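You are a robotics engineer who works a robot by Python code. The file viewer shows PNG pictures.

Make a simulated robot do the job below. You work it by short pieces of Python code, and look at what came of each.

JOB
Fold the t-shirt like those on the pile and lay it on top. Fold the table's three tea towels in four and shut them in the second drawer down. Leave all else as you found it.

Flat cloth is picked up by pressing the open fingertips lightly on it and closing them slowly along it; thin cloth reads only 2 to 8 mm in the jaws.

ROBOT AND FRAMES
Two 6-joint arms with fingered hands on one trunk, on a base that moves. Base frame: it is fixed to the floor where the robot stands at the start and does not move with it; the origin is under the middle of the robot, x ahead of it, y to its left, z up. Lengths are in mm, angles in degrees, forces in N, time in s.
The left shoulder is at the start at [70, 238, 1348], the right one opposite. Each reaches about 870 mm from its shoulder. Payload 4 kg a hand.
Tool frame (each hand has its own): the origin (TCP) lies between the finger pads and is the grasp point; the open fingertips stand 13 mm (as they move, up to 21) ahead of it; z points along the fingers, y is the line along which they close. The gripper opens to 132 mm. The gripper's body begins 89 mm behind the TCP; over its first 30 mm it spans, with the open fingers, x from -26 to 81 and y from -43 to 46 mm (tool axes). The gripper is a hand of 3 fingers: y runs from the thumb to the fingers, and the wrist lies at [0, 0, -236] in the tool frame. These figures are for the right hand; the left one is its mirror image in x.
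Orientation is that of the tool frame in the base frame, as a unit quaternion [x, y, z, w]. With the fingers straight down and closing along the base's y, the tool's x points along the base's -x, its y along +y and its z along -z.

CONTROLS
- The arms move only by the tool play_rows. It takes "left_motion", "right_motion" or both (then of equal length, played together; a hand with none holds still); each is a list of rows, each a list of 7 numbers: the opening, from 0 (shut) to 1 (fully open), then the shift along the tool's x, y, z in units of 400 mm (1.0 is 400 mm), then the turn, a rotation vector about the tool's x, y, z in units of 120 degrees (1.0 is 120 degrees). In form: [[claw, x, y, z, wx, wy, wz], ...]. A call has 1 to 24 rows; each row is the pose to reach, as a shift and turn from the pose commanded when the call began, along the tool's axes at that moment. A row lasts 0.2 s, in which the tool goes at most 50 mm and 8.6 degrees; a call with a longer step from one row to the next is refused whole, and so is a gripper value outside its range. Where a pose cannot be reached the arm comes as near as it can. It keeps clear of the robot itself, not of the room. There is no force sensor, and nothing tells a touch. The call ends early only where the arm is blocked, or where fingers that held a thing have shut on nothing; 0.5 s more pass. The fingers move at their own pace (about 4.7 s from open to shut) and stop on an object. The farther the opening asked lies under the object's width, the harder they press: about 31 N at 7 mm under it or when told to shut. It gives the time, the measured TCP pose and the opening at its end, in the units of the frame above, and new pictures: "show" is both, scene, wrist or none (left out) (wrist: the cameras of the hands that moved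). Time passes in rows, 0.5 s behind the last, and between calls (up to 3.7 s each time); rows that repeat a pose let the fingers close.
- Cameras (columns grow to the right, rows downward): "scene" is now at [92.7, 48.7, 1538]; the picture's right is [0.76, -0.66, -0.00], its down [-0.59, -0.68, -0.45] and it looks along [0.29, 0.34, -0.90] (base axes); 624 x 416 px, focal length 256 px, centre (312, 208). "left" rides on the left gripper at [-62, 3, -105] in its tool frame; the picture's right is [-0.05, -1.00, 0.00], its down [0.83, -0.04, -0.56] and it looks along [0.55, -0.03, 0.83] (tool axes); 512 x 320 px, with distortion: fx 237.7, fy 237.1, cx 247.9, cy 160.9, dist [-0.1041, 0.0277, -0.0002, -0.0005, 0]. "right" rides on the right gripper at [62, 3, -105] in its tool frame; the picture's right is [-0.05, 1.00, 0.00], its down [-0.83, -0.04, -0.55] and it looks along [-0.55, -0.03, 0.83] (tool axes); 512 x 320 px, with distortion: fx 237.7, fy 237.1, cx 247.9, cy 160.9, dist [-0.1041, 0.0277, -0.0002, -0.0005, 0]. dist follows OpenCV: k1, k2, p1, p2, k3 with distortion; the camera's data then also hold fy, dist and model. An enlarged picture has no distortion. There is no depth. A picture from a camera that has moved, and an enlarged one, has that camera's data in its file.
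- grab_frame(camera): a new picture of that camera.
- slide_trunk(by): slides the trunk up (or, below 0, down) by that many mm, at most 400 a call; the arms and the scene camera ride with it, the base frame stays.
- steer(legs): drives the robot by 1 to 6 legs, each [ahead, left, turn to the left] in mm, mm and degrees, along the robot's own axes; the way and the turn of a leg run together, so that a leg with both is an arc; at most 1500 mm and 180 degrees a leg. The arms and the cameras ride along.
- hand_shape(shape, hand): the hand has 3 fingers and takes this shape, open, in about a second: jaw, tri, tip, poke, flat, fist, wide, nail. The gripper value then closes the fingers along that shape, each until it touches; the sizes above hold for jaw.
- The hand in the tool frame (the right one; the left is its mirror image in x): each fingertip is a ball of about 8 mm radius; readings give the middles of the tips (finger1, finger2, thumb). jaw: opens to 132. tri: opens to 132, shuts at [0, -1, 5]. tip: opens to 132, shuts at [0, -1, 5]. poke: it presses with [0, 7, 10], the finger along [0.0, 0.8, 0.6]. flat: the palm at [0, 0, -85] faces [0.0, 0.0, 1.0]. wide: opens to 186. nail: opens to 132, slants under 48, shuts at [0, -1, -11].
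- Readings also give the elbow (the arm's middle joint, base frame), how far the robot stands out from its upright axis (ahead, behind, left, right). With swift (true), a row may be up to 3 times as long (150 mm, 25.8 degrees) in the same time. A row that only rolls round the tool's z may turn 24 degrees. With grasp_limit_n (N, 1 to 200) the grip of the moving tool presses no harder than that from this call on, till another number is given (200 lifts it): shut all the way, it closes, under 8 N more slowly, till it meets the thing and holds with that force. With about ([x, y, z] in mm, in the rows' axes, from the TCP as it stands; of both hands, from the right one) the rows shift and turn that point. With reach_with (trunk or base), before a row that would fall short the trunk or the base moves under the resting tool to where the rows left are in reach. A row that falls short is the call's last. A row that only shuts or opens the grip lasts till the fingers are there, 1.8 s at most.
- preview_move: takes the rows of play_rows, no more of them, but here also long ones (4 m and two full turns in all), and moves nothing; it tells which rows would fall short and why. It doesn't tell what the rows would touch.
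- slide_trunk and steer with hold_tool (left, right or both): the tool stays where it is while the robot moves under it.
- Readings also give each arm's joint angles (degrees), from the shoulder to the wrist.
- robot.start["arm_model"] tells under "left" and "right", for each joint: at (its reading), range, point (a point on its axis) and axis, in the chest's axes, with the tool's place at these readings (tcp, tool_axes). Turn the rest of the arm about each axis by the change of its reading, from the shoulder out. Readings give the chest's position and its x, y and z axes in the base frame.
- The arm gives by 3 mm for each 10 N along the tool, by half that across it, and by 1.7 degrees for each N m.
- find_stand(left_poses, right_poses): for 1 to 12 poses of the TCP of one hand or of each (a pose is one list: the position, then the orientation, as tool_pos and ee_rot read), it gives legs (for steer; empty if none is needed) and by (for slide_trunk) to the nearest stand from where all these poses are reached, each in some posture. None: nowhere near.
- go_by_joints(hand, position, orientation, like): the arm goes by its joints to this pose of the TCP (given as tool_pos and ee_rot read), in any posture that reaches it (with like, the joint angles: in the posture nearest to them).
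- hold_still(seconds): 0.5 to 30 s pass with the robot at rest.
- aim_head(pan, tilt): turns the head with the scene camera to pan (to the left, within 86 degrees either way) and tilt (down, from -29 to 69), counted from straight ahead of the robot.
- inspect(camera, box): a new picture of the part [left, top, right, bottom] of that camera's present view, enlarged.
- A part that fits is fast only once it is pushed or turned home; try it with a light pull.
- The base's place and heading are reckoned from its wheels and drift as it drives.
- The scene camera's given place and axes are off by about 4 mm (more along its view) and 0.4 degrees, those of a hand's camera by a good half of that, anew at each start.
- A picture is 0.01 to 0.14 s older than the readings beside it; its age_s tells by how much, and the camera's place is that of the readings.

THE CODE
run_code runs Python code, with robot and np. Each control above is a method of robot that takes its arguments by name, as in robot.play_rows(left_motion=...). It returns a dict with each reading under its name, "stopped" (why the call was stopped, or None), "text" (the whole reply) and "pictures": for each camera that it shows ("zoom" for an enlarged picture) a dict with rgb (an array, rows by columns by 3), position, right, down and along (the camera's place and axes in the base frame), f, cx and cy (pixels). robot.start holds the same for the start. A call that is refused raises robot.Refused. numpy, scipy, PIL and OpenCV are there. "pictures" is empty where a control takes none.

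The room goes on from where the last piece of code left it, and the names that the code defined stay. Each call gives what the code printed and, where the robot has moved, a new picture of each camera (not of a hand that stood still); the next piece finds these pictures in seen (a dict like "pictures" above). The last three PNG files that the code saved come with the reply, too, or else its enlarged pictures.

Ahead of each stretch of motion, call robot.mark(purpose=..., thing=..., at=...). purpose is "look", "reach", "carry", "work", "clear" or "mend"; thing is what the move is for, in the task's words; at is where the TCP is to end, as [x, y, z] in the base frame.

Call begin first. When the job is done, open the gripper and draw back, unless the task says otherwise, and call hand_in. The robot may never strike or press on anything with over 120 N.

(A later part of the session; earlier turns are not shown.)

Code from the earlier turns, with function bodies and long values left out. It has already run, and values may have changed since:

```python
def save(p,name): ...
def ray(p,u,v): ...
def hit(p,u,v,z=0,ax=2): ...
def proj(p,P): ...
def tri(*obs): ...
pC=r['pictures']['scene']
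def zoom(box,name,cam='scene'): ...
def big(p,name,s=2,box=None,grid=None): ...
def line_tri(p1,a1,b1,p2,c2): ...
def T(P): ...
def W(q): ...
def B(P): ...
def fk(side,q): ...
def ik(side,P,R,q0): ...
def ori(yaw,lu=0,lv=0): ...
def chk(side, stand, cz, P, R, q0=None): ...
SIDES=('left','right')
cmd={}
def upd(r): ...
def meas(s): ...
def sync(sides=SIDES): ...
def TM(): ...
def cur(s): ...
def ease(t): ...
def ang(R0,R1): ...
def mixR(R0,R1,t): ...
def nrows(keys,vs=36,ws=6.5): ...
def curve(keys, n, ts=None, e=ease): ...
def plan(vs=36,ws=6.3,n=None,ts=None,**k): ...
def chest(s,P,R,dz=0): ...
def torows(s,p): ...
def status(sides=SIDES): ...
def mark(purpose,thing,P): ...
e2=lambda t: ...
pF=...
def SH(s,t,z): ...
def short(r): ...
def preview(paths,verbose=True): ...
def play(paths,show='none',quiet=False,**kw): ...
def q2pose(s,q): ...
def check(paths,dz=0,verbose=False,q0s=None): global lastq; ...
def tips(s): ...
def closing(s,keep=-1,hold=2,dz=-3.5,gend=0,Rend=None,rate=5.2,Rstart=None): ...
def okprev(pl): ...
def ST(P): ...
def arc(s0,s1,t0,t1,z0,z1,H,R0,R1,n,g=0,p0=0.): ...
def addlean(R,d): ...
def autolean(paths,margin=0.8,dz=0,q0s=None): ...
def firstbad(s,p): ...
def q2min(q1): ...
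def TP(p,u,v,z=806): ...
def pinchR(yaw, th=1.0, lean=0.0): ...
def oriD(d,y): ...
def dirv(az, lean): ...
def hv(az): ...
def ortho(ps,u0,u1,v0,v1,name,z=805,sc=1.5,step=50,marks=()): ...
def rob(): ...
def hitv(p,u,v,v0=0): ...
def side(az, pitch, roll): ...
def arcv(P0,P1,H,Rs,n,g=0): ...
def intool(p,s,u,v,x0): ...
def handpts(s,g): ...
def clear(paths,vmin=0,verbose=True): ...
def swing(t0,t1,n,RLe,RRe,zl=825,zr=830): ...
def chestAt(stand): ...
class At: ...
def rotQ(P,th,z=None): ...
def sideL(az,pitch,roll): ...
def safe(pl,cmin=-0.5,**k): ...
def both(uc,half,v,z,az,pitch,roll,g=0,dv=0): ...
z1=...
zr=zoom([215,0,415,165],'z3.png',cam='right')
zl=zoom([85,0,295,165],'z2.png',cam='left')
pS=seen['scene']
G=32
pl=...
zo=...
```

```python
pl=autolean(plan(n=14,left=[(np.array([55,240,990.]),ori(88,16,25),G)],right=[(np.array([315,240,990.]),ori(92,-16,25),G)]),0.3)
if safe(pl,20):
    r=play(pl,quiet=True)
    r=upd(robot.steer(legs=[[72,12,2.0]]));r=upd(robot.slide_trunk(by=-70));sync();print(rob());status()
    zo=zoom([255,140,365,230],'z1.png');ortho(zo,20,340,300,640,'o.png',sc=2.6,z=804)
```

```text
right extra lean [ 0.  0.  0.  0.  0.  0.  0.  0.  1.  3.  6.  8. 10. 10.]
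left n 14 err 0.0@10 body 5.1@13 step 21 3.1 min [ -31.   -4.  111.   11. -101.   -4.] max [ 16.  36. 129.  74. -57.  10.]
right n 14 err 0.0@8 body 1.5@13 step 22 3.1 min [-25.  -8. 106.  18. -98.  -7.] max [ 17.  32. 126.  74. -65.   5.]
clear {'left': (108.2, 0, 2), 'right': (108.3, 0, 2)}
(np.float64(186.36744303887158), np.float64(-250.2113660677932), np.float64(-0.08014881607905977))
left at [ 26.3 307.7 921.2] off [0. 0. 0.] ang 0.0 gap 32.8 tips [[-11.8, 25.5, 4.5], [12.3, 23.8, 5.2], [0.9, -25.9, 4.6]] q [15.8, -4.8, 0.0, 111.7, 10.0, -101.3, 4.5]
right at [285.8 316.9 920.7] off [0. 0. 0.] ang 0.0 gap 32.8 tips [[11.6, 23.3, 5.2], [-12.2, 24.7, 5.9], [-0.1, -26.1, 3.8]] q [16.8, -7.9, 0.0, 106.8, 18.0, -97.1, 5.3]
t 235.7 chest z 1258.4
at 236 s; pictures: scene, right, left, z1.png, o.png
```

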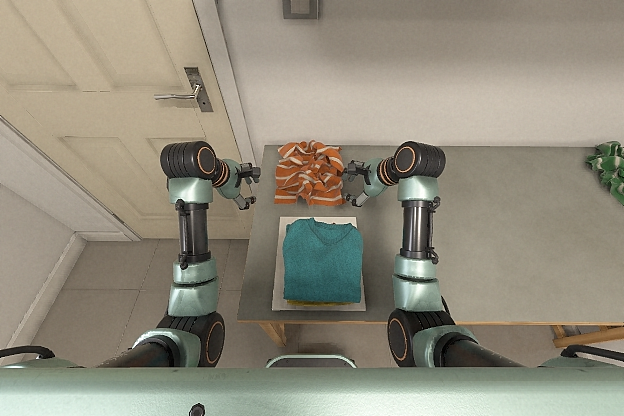

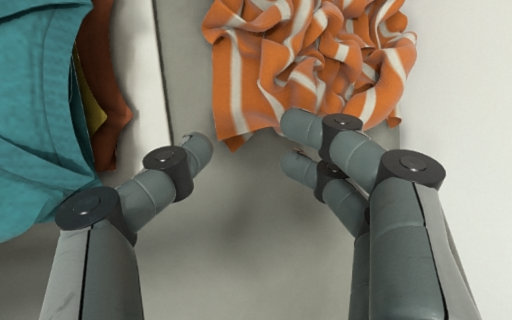

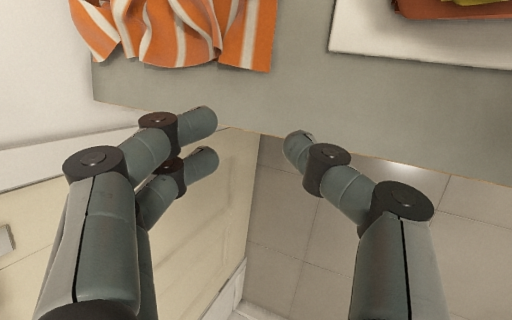

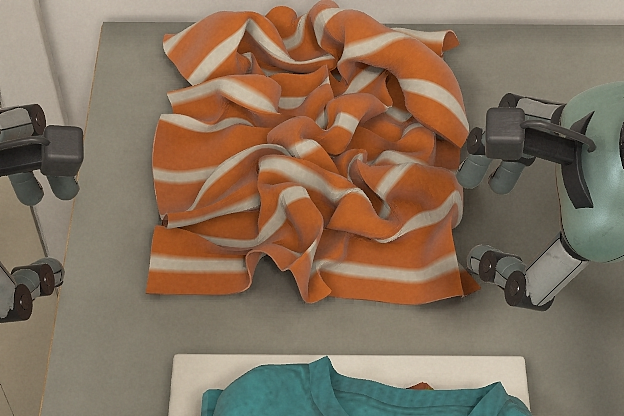

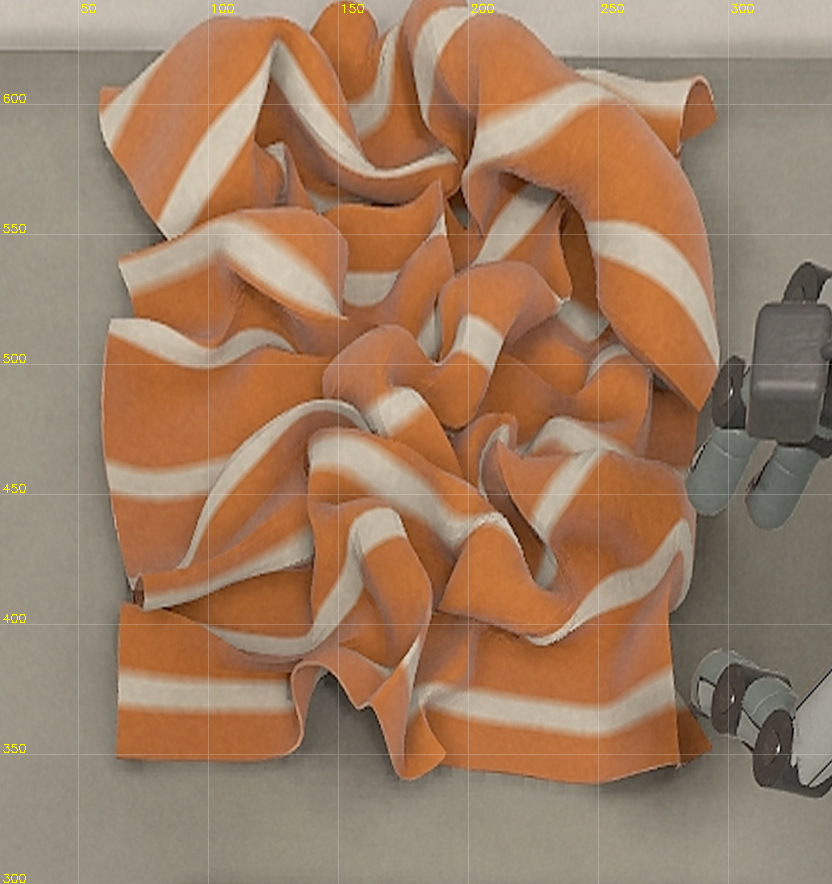

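```python
print(TP(seen['left'],270,72,804),TP(seen['right'],233,151,804))
PL=np.array([83,378.5,812.5]);PR=np.array([276,375,812.5])
RL=pinchR(90,1.3,0);RR=pinchR(90,1.3,0)
pl=plan(n=8,left=[(PL+[-8,-5,32],RL,G)],right=[(PR+[5,-5,32],RR,G)])
pl['left']+=curve([pl['left'][-1],(PL,RL,G)],4);pl['right']+=curve([pl['right'][-1],(PR,RR,G)],4)
pl=autolean(pl,0.2)
if safe(pl,-4):
    r=play(pl)
    zl=zoom([150,70,350,215],'z2.png',cam='left');zr=zoom([150,70,350,215],'z3.png',cam='right')
```

```text
[ 69.8 342.6 804. ] [297. 349. 804.]
left extra lean [0. 0. 0. 0. 0. 0. 0. 0. 0. 0. 0. 0.]
right extra lean [1. 2. 3. 4. 4. 3. 2. 1. 0. 0. 0. 0.]
left n 12 err 0.0@1 body 0.2@3 step 17 4.4 min [  18.  -14.   48.  -11. -103.    3.] max [ 45.  -6. 108.   8. -92.  10.]
right n 12 err 0.0@1 body 0.2@3 step 14 5.5 min [  19.  -16.   48.  -12. -101.    5.] max [ 45.  -9. 104.  16. -92.  10.]
clear {'left': (-2.1, 11, 2), 'right': (-2.1, 11, 2)}
left at [ 81.9 379.6 815.3] off [-1.1  1.1  2.8] ang 0.5 gap 32.8 tips [[-12.0, 23.1, 3.7], [12.3, 23.8, 5.2], [0.9, -25.9, 4.6]] q [44.6, -14.2, 0.0, 48.7, -10.6, -92.5, 9.5]
right at [276.3 375.2 816.3] off [0.3 0.2 3.8] ang 0.2 gap 32.8 tips [[12.3, 23.7, 5.7], [-12.2, 24.7, 5.9], [-0.1, -26.1, 3.8]] q [44.8, -15.4, 0.0, 48.3, -11.1, -92.7, 9.9]
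t 238.5 chest z 1258.8
at 239 s; pictures: scene, right, left, z2.png, z3.png
```

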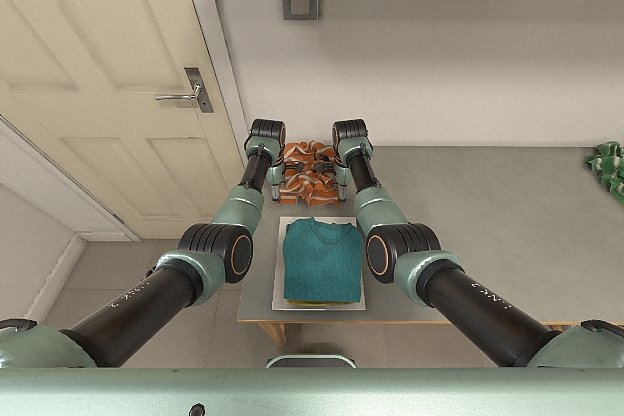

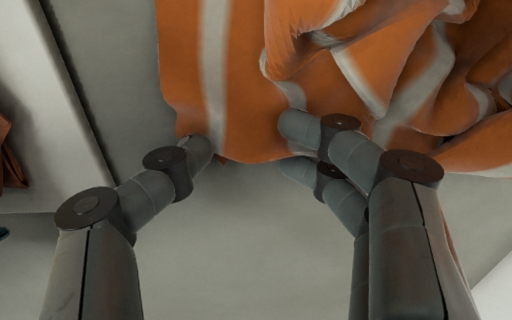

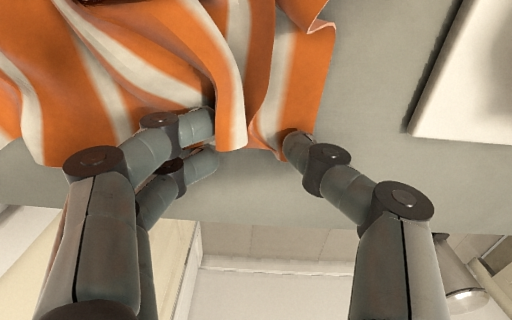

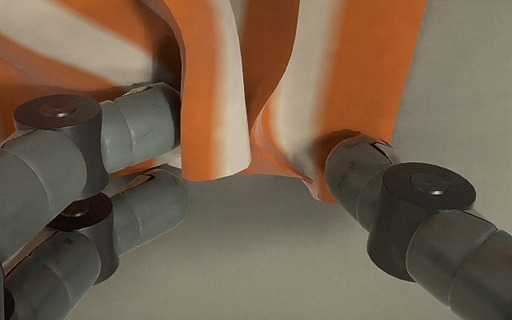

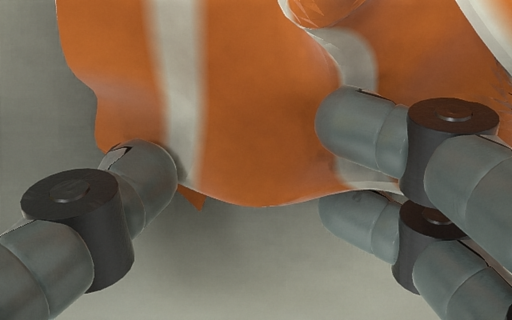

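```python
for z in (803,815,825): print(z,'edge',TP(zl,402,90,z),'ridge1',TP(zl,290,80,z),'ridge2 near',TP(zl,245,120,z),'ridge2 far',TP(zl,183,120,z),'corner',TP(zl,330,200,z))
print(tips('left'),tips('right'))
print(TP(zr,97,140,803),TP(zr,200,210,803),TP(zr,60,30,803))
```

```text
803 edge [100.7 344.6 803. ] ridge1 [101.4 371.6 803. ] ridge2 near [ 90.3 381.9 803. ] ridge2 far [ 89.3 397.5 803. ] corner [ 67.9 357.3 803. ]
815 edge [105.1 348.2 815. ] ridge1 [105.8 372.4 815. ] ridge2 near [ 95.9 381.7 815. ] ridge2 far [ 95.  395.7 815. ] corner [ 75.8 359.6 815. ]
825 edge [108.9 351.2 825. ] ridge1 [109.5 373.1 825. ] ridge2 near [100.5 381.5 825. ] ridge2 far [ 99.7 394.2 825. ] corner [ 82.3 361.6 825. ]
[[ 93.9 402.8 812.2]
 [ 69.6 403.5 810.9]
 [ 81.  353.9 809.9]] [[264.  399.  811.1]
 [288.5 400.1 811. ]
 [276.5 349.2 811.9]]
[271.5 335.9 803. ] [295.1 360.1 803. ] [243.4 333.6 803. ]
at 239 s; pictures: none, as the robot has not moved
```

```python
PL2=np.array([85,362,813.])
pl={'left':curve([cur('left'),(PL+[0,0,16],RL,28),(PL+[1,-10,34],RL,18),(PL2+[0,0,22],RL,16),(PL2,RL,16)],10)}
if safe(pl,-4):
    r=play(pl,quiet=True)
    pl={'left':closing('left',keep=0,dz=-2.5,hold=7,rate=4.1),'right':closing('right',keep=0,dz=-2.5,hold=4)}
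    m=max(len(v) for v in pl.values())
    for s in pl: pl[s]+=[pl[s][-1]]*(m-len(pl[s]))
    r=play(pl,grasp_limit_n=8)
    zl=zoom([150,70,350,215],'z2.png',cam='left');zr=zoom([150,70,350,215],'z3.png',cam='right')
```

```text
left n 10 err 0.0@3 body 0.4@6 step 10 0.0 min [  41.  -15.   48.  -12. -100.    8.] max [ 45. -14.  59. -10. -93.  10.]
clear {'left': (-1.6, 9, 0)}
left at [ 85.6 360.4 813. ] off [ 0.6 -1.6  2.5] ang 0.3 gap 3.2 tips [[-12.1, 4.9, 3.0], [11.7, 4.4, 2.4], [-0.7, -5.4, 1.7]] q [40.3, -15.3, 0.0, 55.5, -12.1, -95.5, 8.9]
right at [275.6 376.1 814.2] off [-0.4  1.1  4.2] ang 0.5 gap 13.6 tips [[12.1, 13.5, 3.9], [-12.2, 9.4, 3.0], [0.0, -9.5, 1.9]] q [44.5, -15.4, 0.0, 48.3, -11.0, -91.9, 9.9]
t 244.0 chest z 1258.6
at 244 s; pictures: scene, right, left, z2.png, z3.png
```

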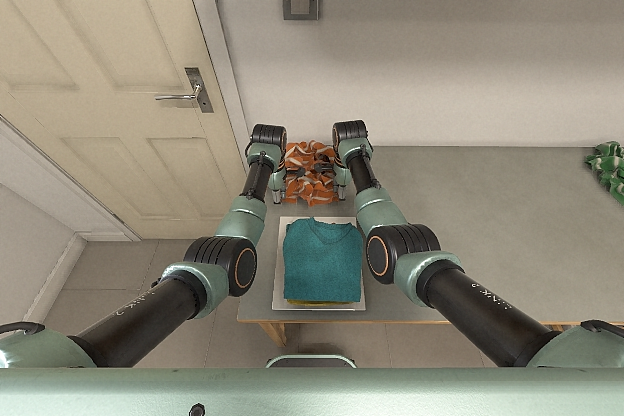

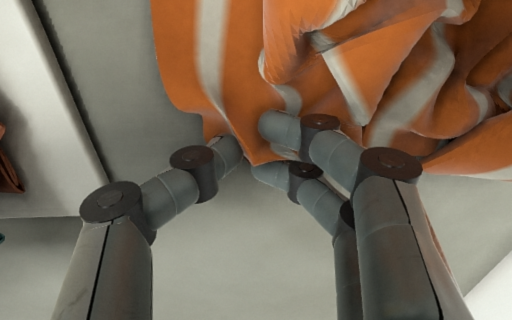

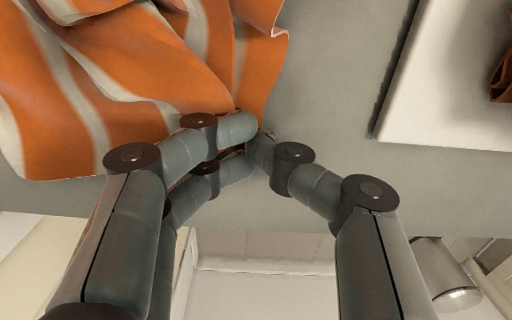

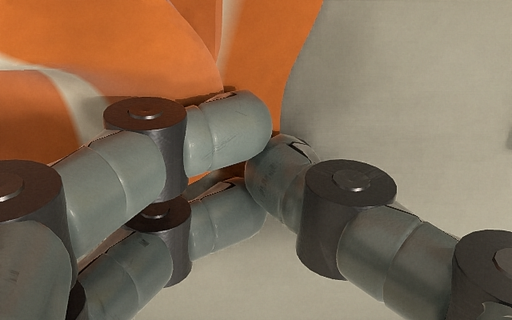

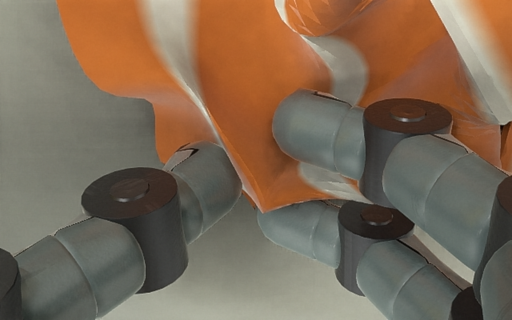

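```python
PL,RL,_=cur('left');PR,RR,_=cur('right')
pl={'left':[(PL+[0,0,z],RL,0) for z in (3,4,5,10,18,26,32)],'right':[(PR+[0,0,z],RR,0) for z in (3,5,6,10,18,26,32)]}
pl=autolean(pl,0.2)
if safe(pl,-4):
    r=play(pl,grasp_limit_n=10)
    zl=zoom([150,40,350,215],'z2.png',cam='left');zr=zoom([150,70,350,215],'z3.png',cam='right');zo=zoom([255,140,365,230],'z1.png')
```

```text
left n 7 err 0.0@1 body 0.3@6 step 8 0.0 min [  41.  -16.   55.  -12. -100.    8.] max [ 41. -15.  59. -12. -95.   9.]
right n 7 err 0.0@2 body 1.0@6 step 8 0.0 min [ 45. -16.  47. -12. -97.  10.] max [ 45. -15.  52. -11. -92.  10.]
clear {'left': (-1.3, 0, 0), 'right': (-1.8, 0, 1)}
STOPPED stopped in row 7 (left hand): the held thing left the tool; the commanded pose is now the measured one [] chunk end 7
left at [ 85.  362.6 841.3] off [-0.   0.6 -1.2] ang 0.3 gap 0.0 tips [[-12.4, 5.3, 3.7], [12.0, 4.5, 4.1], [0.3, -4.3, 1.6]] q [40.6, -15.9, 0.0, 60.4, -12.7, -100.4, 8.2]
right at [276.1 375.6 841.3] off [ 0.1  0.6 -0.7] ang 0.2 gap 4.4 tips [[11.6, 10.4, 4.0], [-12.4, 4.0, 2.7], [-0.2, -5.5, 1.8]] q [44.3, -16.1, 0.0, 53.8, -11.7, -97.5, 9.3]
t 245.7 chest z 1258.5
at 246 s; pictures: scene, right, left, z2.png, z3.png, z1.png
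```

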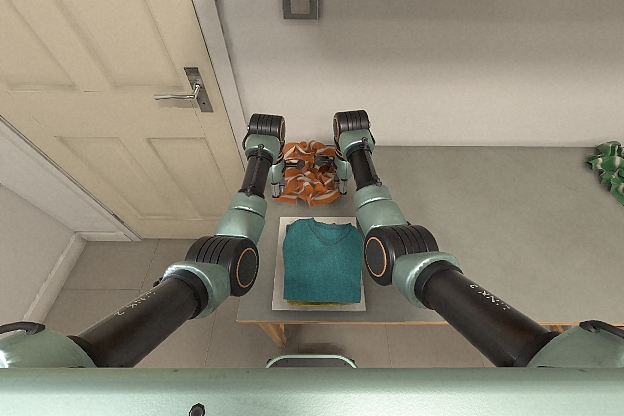

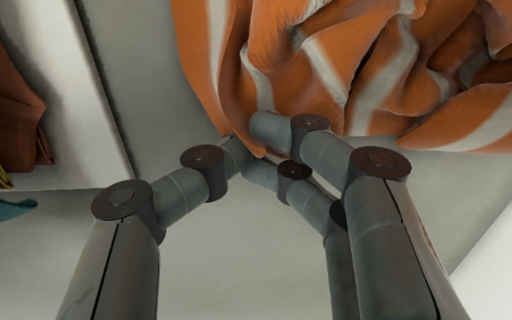

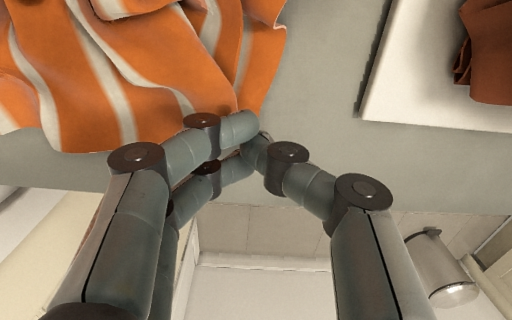

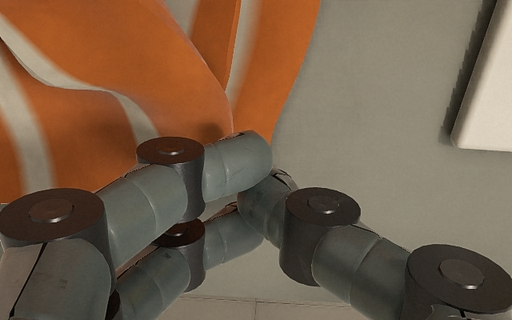

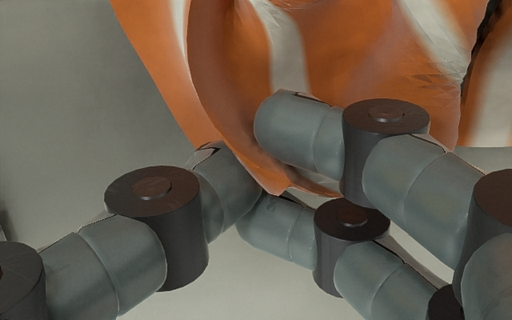

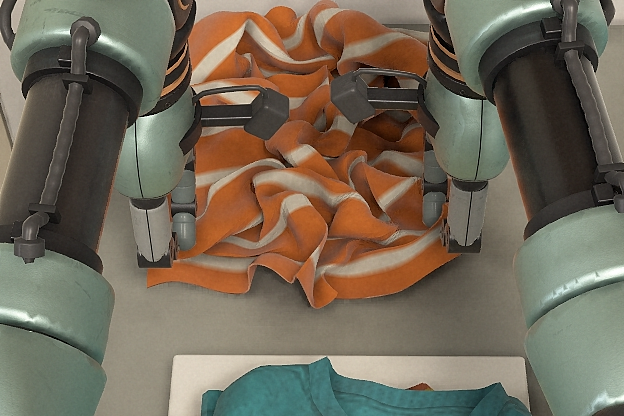

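```python
for s in SIDES: cmd[s]=(cmd[s][0],cmd[s][1],0.)
mark("mend","the orange tea towel's left corner",[82,375,813])
P,R,_=cur('left')
pl={'left':curve([cur('left'),(np.array([80,374,840.]),R,40)],8,e=lambda t:t)}
if safe(pl):
    r=play(pl);zl=zoom([150,30,350,190],'z2.png',cam='left')
```

```text
left n 8 err 0.0@7 body 0.2@0 step 2 0.0 min [  41.  -16.   56.  -12. -100.    8.] max [ 43. -15.  60. -11. -98.   9.]
clear {'left': (25.3, 7, 2)}
left at [ 79.9 373.1 840.9] off [-0.1 -0.9  0.9] ang 0.1 gap 39.2 tips [[-12.1, 28.2, 4.7], [10.9, 28.4, 6.3], [0.2, -28.8, 4.2]] q [42.9, -14.8, 0.0, 56.6, -11.4, -98.9, 8.4]
t 248.3 chest z 1258.5
at 248 s; pictures: scene, left, z2.png
```

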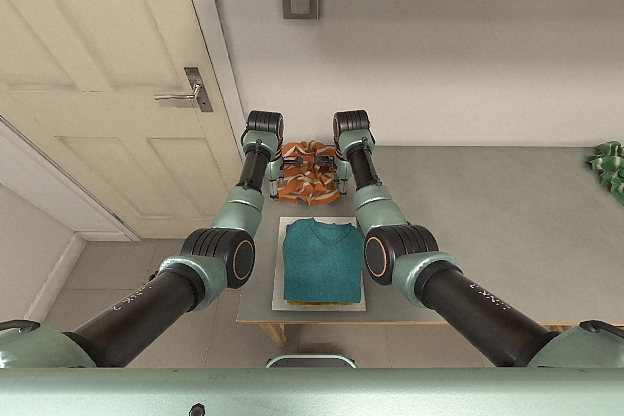

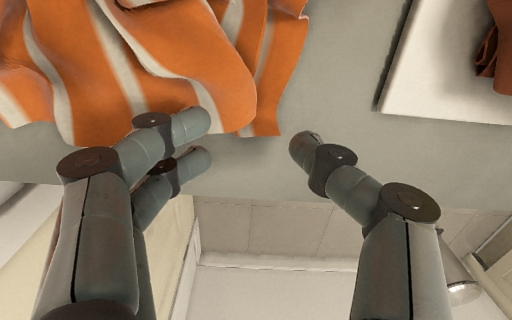

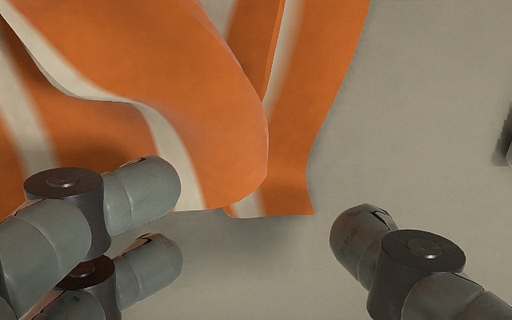

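```python
print(TP(zl,314,214,803),TP(zl,306,170,803),TP(zl,268,170,818),TP(zl,200,200,818))
PL=np.array([83,378,813.]);RL=pinchR(90,1.3,0)
pl={'left':curve([cur('left'),(PL,RL,34)],5)}
if safe(pl,-4):
    r=play(pl,quiet=True)
    r=play({'left':closing('left',keep=0,dz=-1.5,hold=3)},grasp_limit_n=12)
    zl=zoom([150,70,350,215],'z2.png',cam='left')
```

```text
[ 68.9 351.  803. ] [ 85.  355.8 803. ] [ 90.4 369.  818. ] [ 79.2 389.3 818. ]
left n 5 err 0.0@2 body 1.9@0 step 7 0.1 min [ 43. -15.  49. -11. -98.   9.] max [ 44. -14.  55. -10. -93.   9.]
clear {'left': (-1.6, 4, 2)}
left at [ 82.6 379.5 815.9] off [-0.4  1.5  4.4] ang 0.6 gap 12.8 tips [[-12.2, 14.3, 4.1], [11.7, 12.5, 3.4], [0.8, -6.0, 1.1]] q [44.1, -14.3, 0.0, 50.0, -10.8, -93.0, 9.5]
t 253.1 chest z 1258.5
at 253 s; pictures: scene, left, z2.png
```

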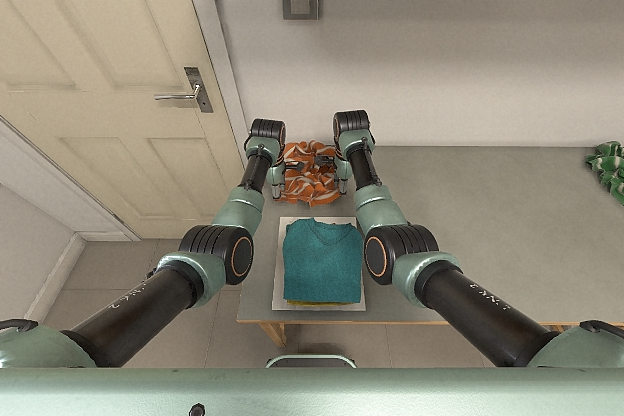

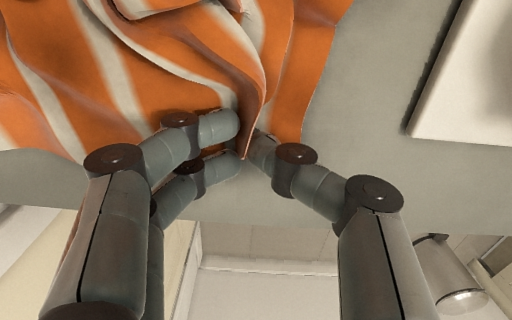

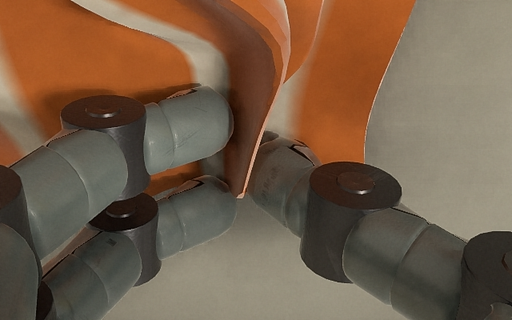

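```python
mark("carry","the orange tea towel",[880,380,1190])
pl=autolean(plan(n=13,ts=[0,.2,1],left=[(np.array([80,380,842.]),RL,0),(np.array([55,385,975.]),ori(90,12,42),0)],right=[(np.array([278,376,862.]),cur('right')[1],0),(np.array([310,380,1000.]),ori(90,-12,42),0)]),0.3)
if safe(pl,-4):
    r=play(pl)
    if not r['bad']:
        r=upd(robot.slide_trunk(by=200));sync();status()
        z1=zoom([235,110,395,260],'z1.png')
```

```text
left extra lean [0. 0. 0. 1. 3. 5. 6. 7. 7. 7. 7. 7. 7.]
right extra lean [ 0.  1.  3.  5.  7.  9. 10. 11. 11. 11. 11. 11. 10.]
left n 13 err 0.0@11 body 0.3@10 step 16 5.7 min [ 20. -14.  50. -10. -98.   5.] max [ 45.  -9. 107.   8. -84.   9.]
right n 13 err 0.0@11 body 0.3@9 step 17 5.8 min [  22.  -16.   54.  -12. -101.    7.] max [ 45.  -9. 110.  10. -88.   9.]
clear {'left': (3.7, 0, 0), 'right': (30.8, 0, 1)}
left at [ 55.4 383.6 975.9] off [ 0.4 -1.4  0.9] ang 0.4 gap 3.2 tips [[-12.3, 10.1, 3.4], [12.5, 5.2, 2.7], [0.0, -3.3, 1.0]] q [20.1, -9.5, 0.0, 107.9, 7.4, -85.1, 4.9]
right at [ 309.9  379.8 1000.5] off [-0.1 -0.2  0.5] ang 0.1 gap 3.6 tips [[12.9, 10.2, 4.9], [-12.4, 4.0, 2.7], [-0.1, -4.0, 1.1]] q [21.8, -9.3, 0.0, 109.9, 9.7, -88.2, 7.4]
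t 256.2 chest z 1258.5
left at [  55.   384.  1174.9] off [0. 0. 0.] ang 0.0 gap 2.8 tips [[-12.3, 10.1, 3.4], [12.5, 5.2, 2.7], [0.0, -3.3, 1.0]] q [20.0, -9.4, 0.0, 107.8, 7.5, -85.1, 4.8]
right at [ 310.4  379.8 1199.3] off [0. 0. 0.] ang 0.0 gap 3.6 tips [[12.9, 10.2, 4.9], [-12.4, 4.0, 2.7], [-0.1, -4.0, 1.1]] q [21.7, -9.2, 0.0, 109.9, 9.8, -88.1, 7.4]
t 259.5 chest z 1458.7
at 260 s; pictures: scene, right, left, z1.png
```

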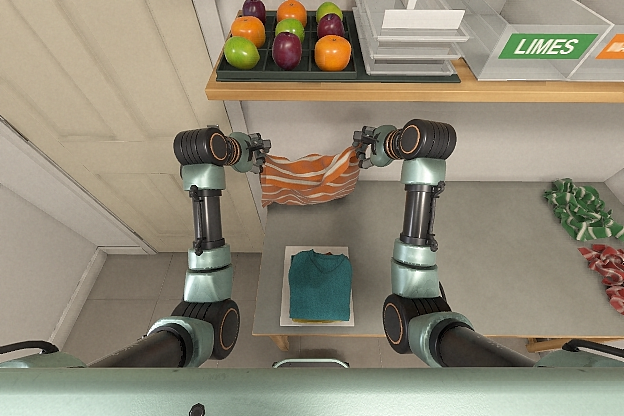

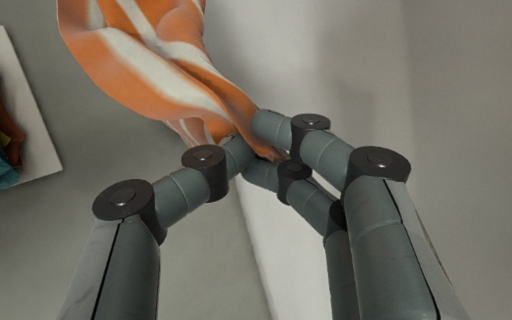

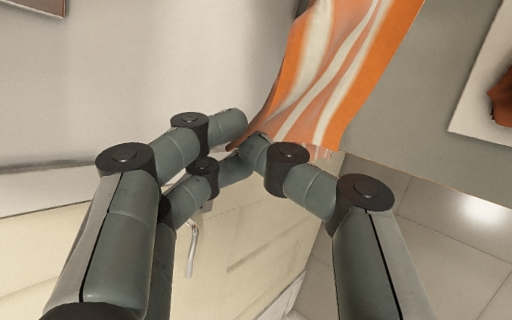

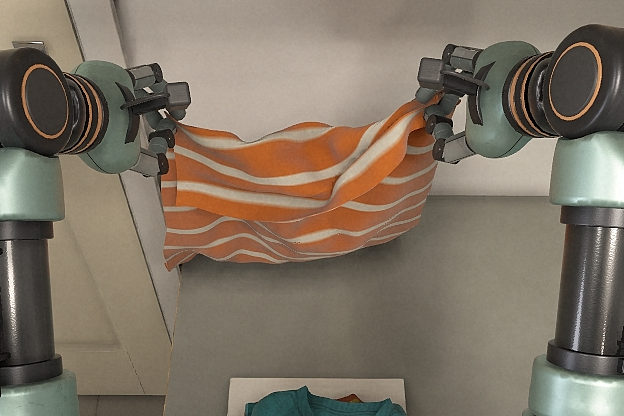

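```python
pS=seen['scene'];print(r['stopped'],short(r))
zq=zoom([195,70,315,150],'z2.png')
print('bottom edge',T(line_tri(pF,(100,86),(500,90),pS,(312,101))),'top edge',T(line_tri(pF,(100,69),(500,72),pS,(312,89))))
print(T(line_tri(pC,(66,58),(623,64),pS,(312,101))),T(line_tri(pC,(66,51),(623,56),pS,(312,89))))
for s in SIDES:
    P,R,_=cur(s);w=P-236*R[:,2];print(s,w,proj(pS,W(w)),np.linalg.norm(W(w)-pS['position']))
```

```text
None []
bottom edge [ 184.7  248.8 1421.5] top edge [ 184.8  322.  1398.7]
[ 184.7  265.9 1410.5] [ 184.7  278.7 1424. ]
left [ -10.9  228.4 1339.6] [[203.8 149.1]] 513.3802516909439
right [ 384.2  223.4 1359.9] [[427.2 141.8]] 499.847497035825
at 260 s; pictures: z2.png
```

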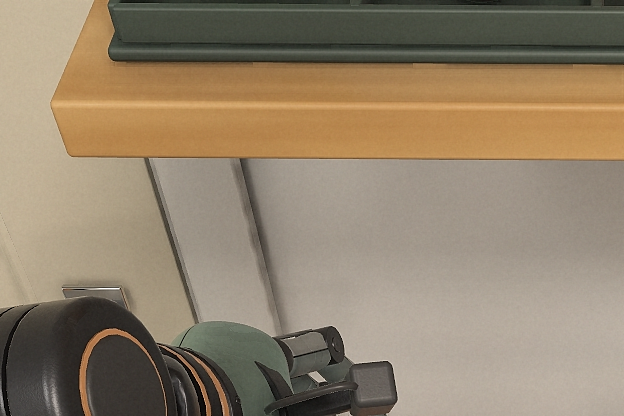

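```python
_clear0=clear
def clear(paths,vmin=0,verbose=True):
    res=_clear0(paths,vmin,False)
    for s,p in paths.items():
        for i,(P,R,g) in enumerate(p):
            hp=handpts(s,g);X=P+hp[:,:3]@R.T
            d=np.hypot(np.maximum(255-X[:,1],0),np.maximum(1400-X[:,2],0))-np.minimum(hp[:,3],48)
            d=np.minimum(d,612-X[:,1]-hp[:,3]);d=np.minimum(d,1455-X[:,0]-hp[:,3])
            if d.min()<res[s][0]: res[s]=(round(float(d.min()),1),i,'shelf/wall',int(d.argmin()))
    if verbose: print('clear',res)
    return res
pl=autolean(plan(n=6,left=[(np.array([42,375,1165.]),oriD(dirv(70,62),hv(80)),0)],right=[(np.array([322,372,1185.]),oriD(dirv(110,62),hv(100)),0)]),0.3)
if safe(pl,0):
    r=play(pl)
    r=upd(robot.steer(legs=[[-60,-560,0]]));sync();print(r['stopped'],rob());status()
    z1=zoom([225,120,405,290],'z1.png')
```

```text
right extra lean [0. 0. 0. 0. 0. 0.]
left n 6 err 0.0@3 body 0.5@0 step 4 3.4 min [  7.  -9. 109.   8. -82.  -1.] max [ 18.  -6. 113.  16. -61.   4.]
right n 6 err 0.0@3 body 0.3@1 step 4 3.4 min [  8.  -9. 111.  10. -85.  -2.] max [ 20.  -8. 115.  14. -65.   7.]
clear {'left': (27.2, 0, 'shelf/wall', 13), 'right': (13.0, 0, 'shelf/wall', 13)}
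left at [  42.2  374.9 1165.7] off [ 0.2 -0.1  0.7] ang 0.4 gap 2.8 tips [[-12.3, 10.1, 3.4], [12.5, 5.2, 2.7], [0.0, -3.3, 1.0]] q [6.6, -6.0, 0.0, 113.3, 15.8, -61.1, -1.6]
right at [ 321.5  371.2 1187. ] off [-0.5 -0.8  2. ] ang 0.2 gap 3.6 tips [[12.9, 10.2, 4.9], [-12.2, 3.1, 1.4], [-0.1, -4.0, 1.1]] q [8.1, -8.0, 0.0, 115.6, 14.3, -65.4, -1.6]
t 262.7 chest z 1458.8
None (np.float64(743.5189981798676), np.float64(-313.1933047801714), np.float64(-0.18014881607905409))
left at [ 607.5  311.6 1165.9] off [0. 0. 0.] ang 0.0 gap 2.0 tips [[-12.0, 10.2, 5.4], [12.5, 5.2, 2.7], [0.4, -1.6, 0.4]] q [6.6, -6.1, 0.0, 113.3, 15.8, -61.2, -1.6]
right at [ 886.6  306.8 1186.8] off [0. 0. 0.] ang 0.0 gap 3.6 tips [[12.9, 10.2, 4.9], [-12.2, 3.1, 1.4], [-0.1, -4.0, 1.1]] q [8.1, -8.0, 0.0, 115.7, 14.3, -65.4, -1.6]
t 266.8 chest z 1458.8
at 267 s; pictures: scene, right, left, z1.png
```

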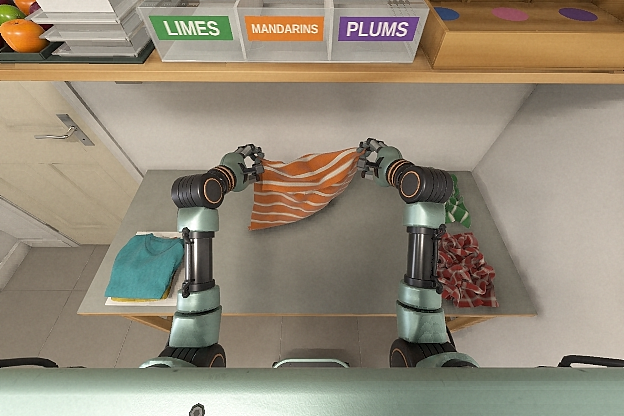

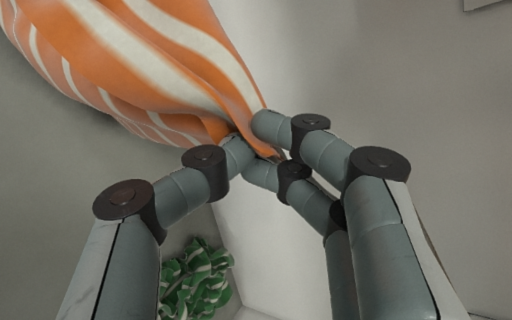

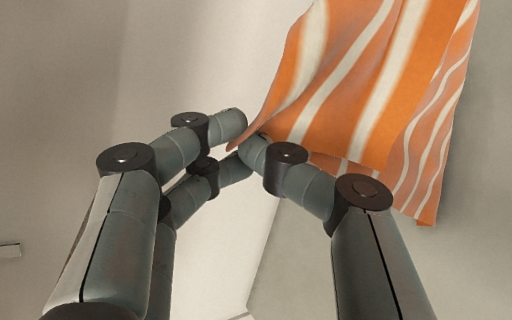

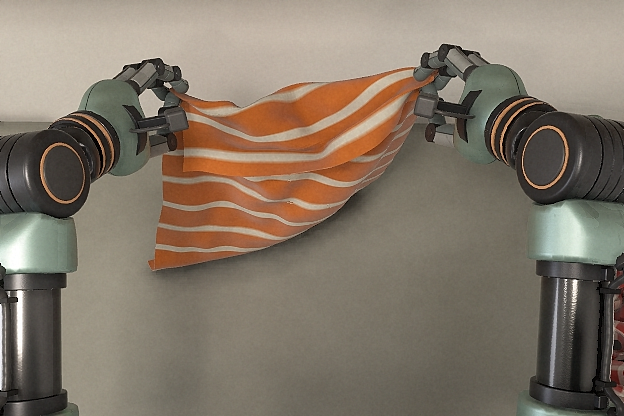

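```python
for s in SIDES: cmd[s]=(cmd[s][0],cmd[s][1],0.)
mark("mend","the orange tea towel's left corner",[760,170,940])
pl=plan(n=13,left=[(np.array([715,200,975.]),oriD(dirv(45,65),hv(100)),0)],right=[(np.array([860,200,1235.]),oriD(dirv(120,68),hv(100)),0)])
P,R,_=pl['left'][-1]
pl['left']+=[(P,R,5.6*i) for i in range(1,4)]+curve([(P,R,17),(np.array([650,130,965.]),sideL(150,15,-15),50)],8)
pl['right']+=[pl['right'][-1]]*11
pl=autolean(pl,0.3)
if safe(pl,0):
    r=play(pl)
    z1=zoom([245,150,405,290],'z1.png')
```

```text
right extra lean [0. 0. 0. 0. 0. 0. 0. 0. 0. 0. 0. 0. 1. 1. 1. 1. 1. 1. 1. 1. 1. 1. 1. 1.]
left n 24 err 0.0@20 body 0.5@12 step 24 4.5 min [-12.  -9.  86.  17. -60. -25.] max [  6.   9. 113.  92. -47.   4.]
right n 24 err 0.0@9 body 0.4@12 step 12 2.1 min [ -6.  -9. 116.  15. -72.  -1.] max [  8.  -8. 137.  26. -66.  14.]
clear {'left': (143.8, 0, 'shelf/wall', 12), 'right': (116.4, 8, 'shelf/wall', 6)}
left at [649.8 130.4 964.3] off [-0.2  0.4 -0.7] ang 0.3 gap 49.6 tips [[-12.1, 32.9, 5.7], [11.9, 33.2, 5.5], [0.6, -34.4, 4.0]] q [-12.3, 8.8, 0.0, 86.0, 91.2, -57.5, -24.9]
right at [ 859.3  200.7 1234.3] off [-0.7  0.7 -0.7] ang 0.1 gap 3.6 tips [[12.9, 10.2, 4.9], [-12.2, 3.1, 1.4], [-0.1, -4.0, 1.1]] q [-5.7, -7.8, 0.0, 136.8, 27.0, -71.7, 15.0]
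t 273.8 chest z 1458.7
at 275 s; pictures: scene, right, left, z1.png
```

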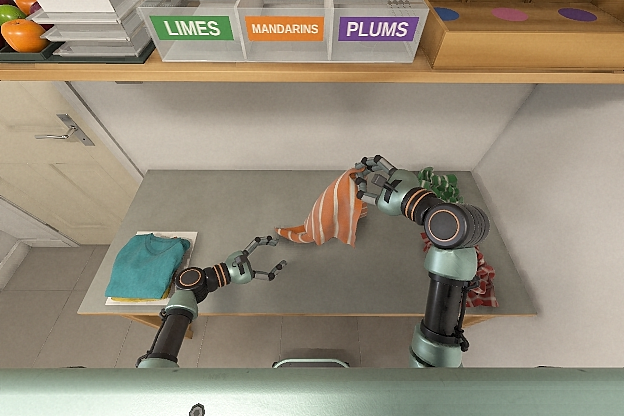

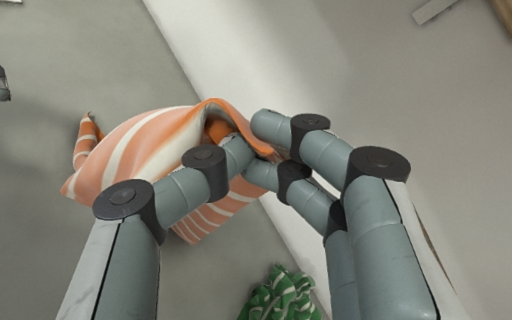

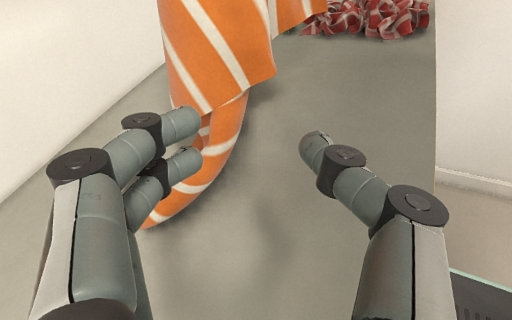

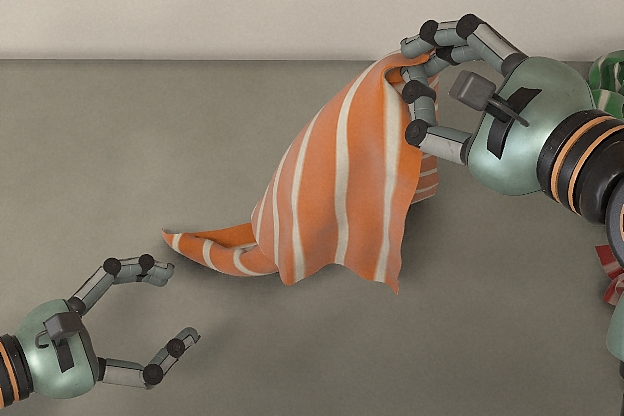

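```python
hR=seen['right'];hL=seen['left']
zl=zoom([230,0,350,90],'z2.png',cam='left');zr=zoom([40,150,140,225],'z3.png',cam='right')
for n,o in dict(a=((z1,397,294),(hR,60,192)),b=((z1,397,294),(hL,327,10)),c=((z1,289,286),(hL,276,72)),d=((z1,345,266),(hL,272,35)),e=((z1,162,230),(hL,140,230))).items():
    X,e=tri(*o);print(n,T(X),np.round(e[0],1))
zq=zoom([325,205,385,255],'z1.png')
```

```text
a [ 831.   116.5 1084. ] 33.5
b [873.2 147.3 956.4] 1.4
c [764.5 165.9 939.5] 0.8
d [822.8 189.3 947.4] 3.3
e [606.1 317.5 793. ] 5.0
at 276 s; pictures: z2.png, z3.png, z1.png
```

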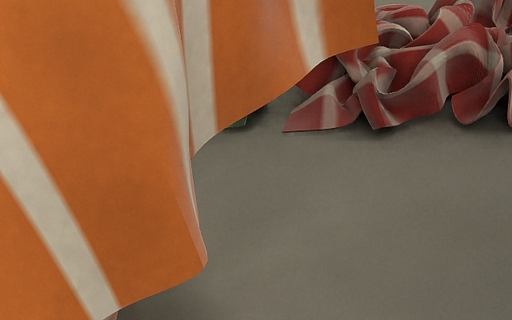

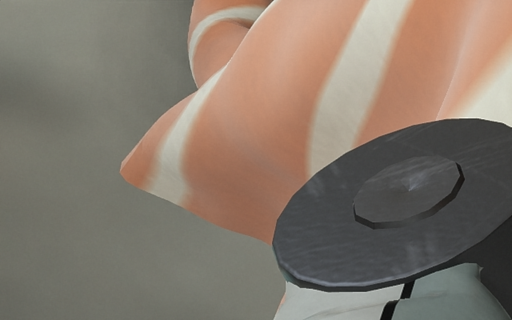

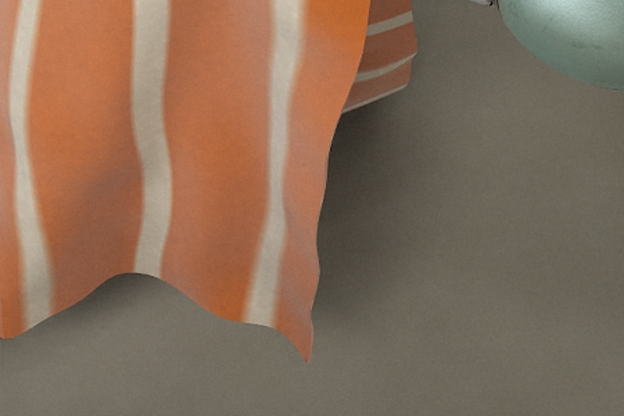

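```python
Rr=cur('right')[1]
pl=plan(n=20,ts=[0,.45,.6,1],right=[(np.array([745,190,1110.]),oriD(dirv(140,68),hv(105)),0),(np.array([750,205,1065.]),oriD(dirv(140,68),hv(105)),0),(np.array([835,300,985.]),oriD(dirv(125,55),hv(100)),0)],
  left=[(np.array([560,60,975.]),oriD(dirv(30,45),hv(90)),44),(np.array([540,50,965.]),oriD(dirv(30,38),hv(90)),42),(np.array([520,50,940.]),oriD(dirv(30,22),hv(85)),40)])
pl=autolean(pl,0.3)
if safe(pl,0):
    r=play(pl)
    z1=zoom([215,170,395,310],'z1.png');ortho(z1,520,1000,0,450,'o.png',sc=1.8,z=806)
```

```text
right extra lean [ 5. 14. 31. 42. 49. 53. 54. 51. 44. 35. 27. 20. 16. 13. 10.  7.  4.  2.  0.  0.]
right n 20 err 0.0@17 body -2.6@6 step 21 18.1 min [-15. -12.  83.  31. -68. -22.] max [  7.  -6. 135. 107. -46.  17.]
left n 20 err 0.0@8 body 19.4@0 step 14 4.2 min [-25.  10.  89.  35. -81. -23.] max [-14.  27. 116.  90. -56.  10.]
clear {'right': (129.4, 0, 'shelf/wall', 6), 'left': (120.5, 19, 2)}
at 276 s; pictures: none, as the robot has not moved
```

```python
pl=plan(n=18,ts=[0,.45,.6,1],right=[(np.array([850,205,1100.]),oriD(dirv(125,66),hv(100)),0),(np.array([865,220,1060.]),oriD(dirv(128,64),hv(100)),0),(np.array([990,285,975.]),oriD(dirv(135,60),hv(100)),0)],
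  left=[(np.array([600,70,965.]),oriD(dirv(30,50),hv(90)),44),(np.array([590,60,960.]),oriD(dirv(30,42),hv(90)),42),(np.array([570,50,940.]),oriD(dirv(30,22),hv(85)),40)])
pl=autolean(pl,0.3)
if safe(pl,0):
    r=play(pl)
    z1=zoom([245,170,425,310],'z1.png');ortho(z1,560,1100,0,450,'o.png',sc=1.8,z=806)
```

```text
right n 18 err 0.0@4 body 1.1@1 step 24 1.6 min [-12.  -8.  71.  27. -70. -22.] max [ 10.  19. 136.  77. -50.  14.]
left n 18 err 0.0@7 body 13.8@17 step 11 3.9 min [-23.   5.  88.  23. -86. -23.] max [-13.  16. 116.  89. -57.   6.]
clear {'right': (128.4, 0, 'shelf/wall', 6), 'left': (120.5, 17, 2)}
right at [990.8 285.  974.8] off [ 0.8  0.  -0.2] ang 0.3 gap 3.2 tips [[12.9, 10.2, 4.9], [-12.2, 3.1, 1.4], [-0.1, -4.0, 1.1]] q [9.5, 19.3, 0.0, 71.7, 77.2, -52.7, -21.9]
left at [569.6  50.8 939.9] off [-0.4  0.8 -0.1] ang 0.1 gap 39.2 tips [[-11.9, 28.1, 6.2], [12.1, 27.4, 5.7], [-0.2, -28.9, 3.4]] q [-17.9, 4.9, 0.0, 115.9, 23.2, -85.6, 0.1]
t 280.2 chest z 1458.8
at 280 s; pictures: scene, right, left, z1.png, o.png
```

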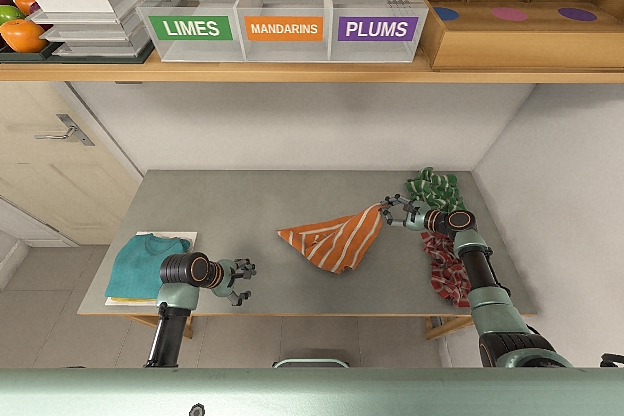

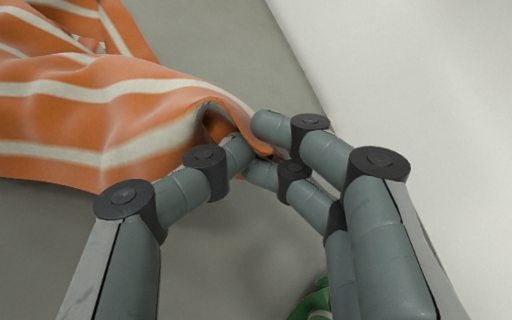

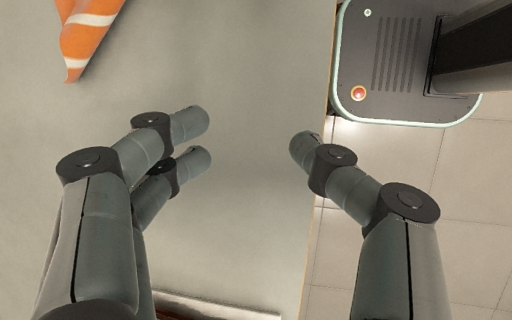

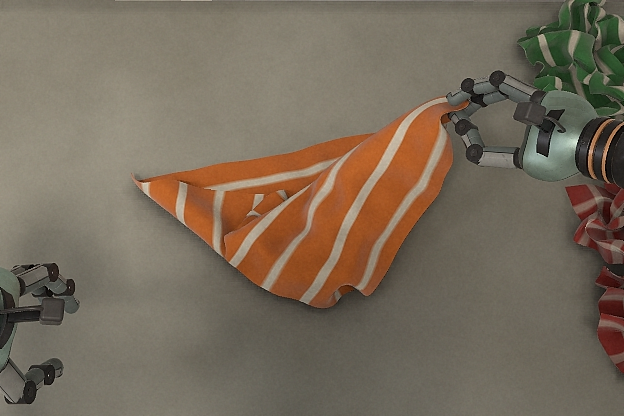

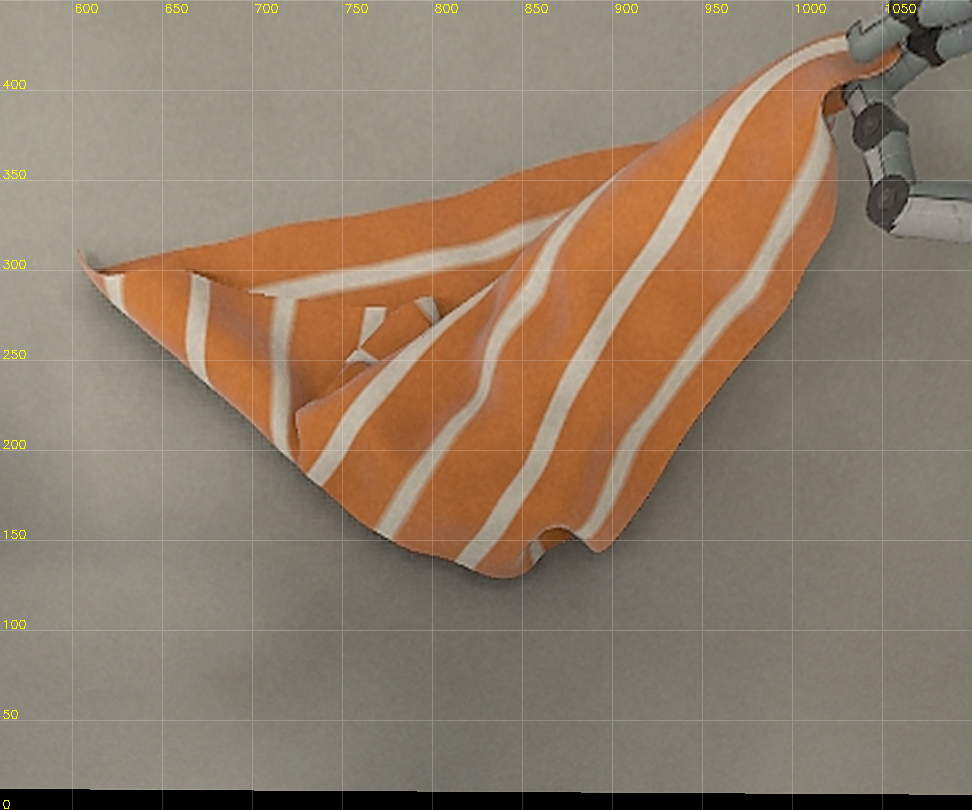

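```python
pl=autolean(plan(n=9,right=[(np.array([975,415,985.]),oriD(dirv(118,62),hv(100)),0)]),0.3)
if safe(pl,0):
    r=play(pl)
    z1=zoom([245,160,425,300],'z1.png');ortho(z1,560,1100,50,500,'o.png',sc=1.8,z=806)
```

```text
right n 9 err 0.0@1 body 20.9@8 step 18 2.6 min [ 11.   9.  48.  67. -52. -37.] max [ 28.  18.  70.  76. -35. -22.]
clear {'right': (159.3, 0, 2)}
right at [974.2 415.9 984.7] off [-0.8  0.9 -0.3] ang 0.2 gap 3.2 tips [[12.9, 10.2, 4.9], [-12.2, 3.1, 1.4], [-0.1, -4.0, 1.1]] q [28.3, 8.8, 0.0, 48.8, 66.9, -35.4, -36.8]
t 283.3 chest z 1458.8
at 284 s; pictures: scene, right, z1.png, o.png
```

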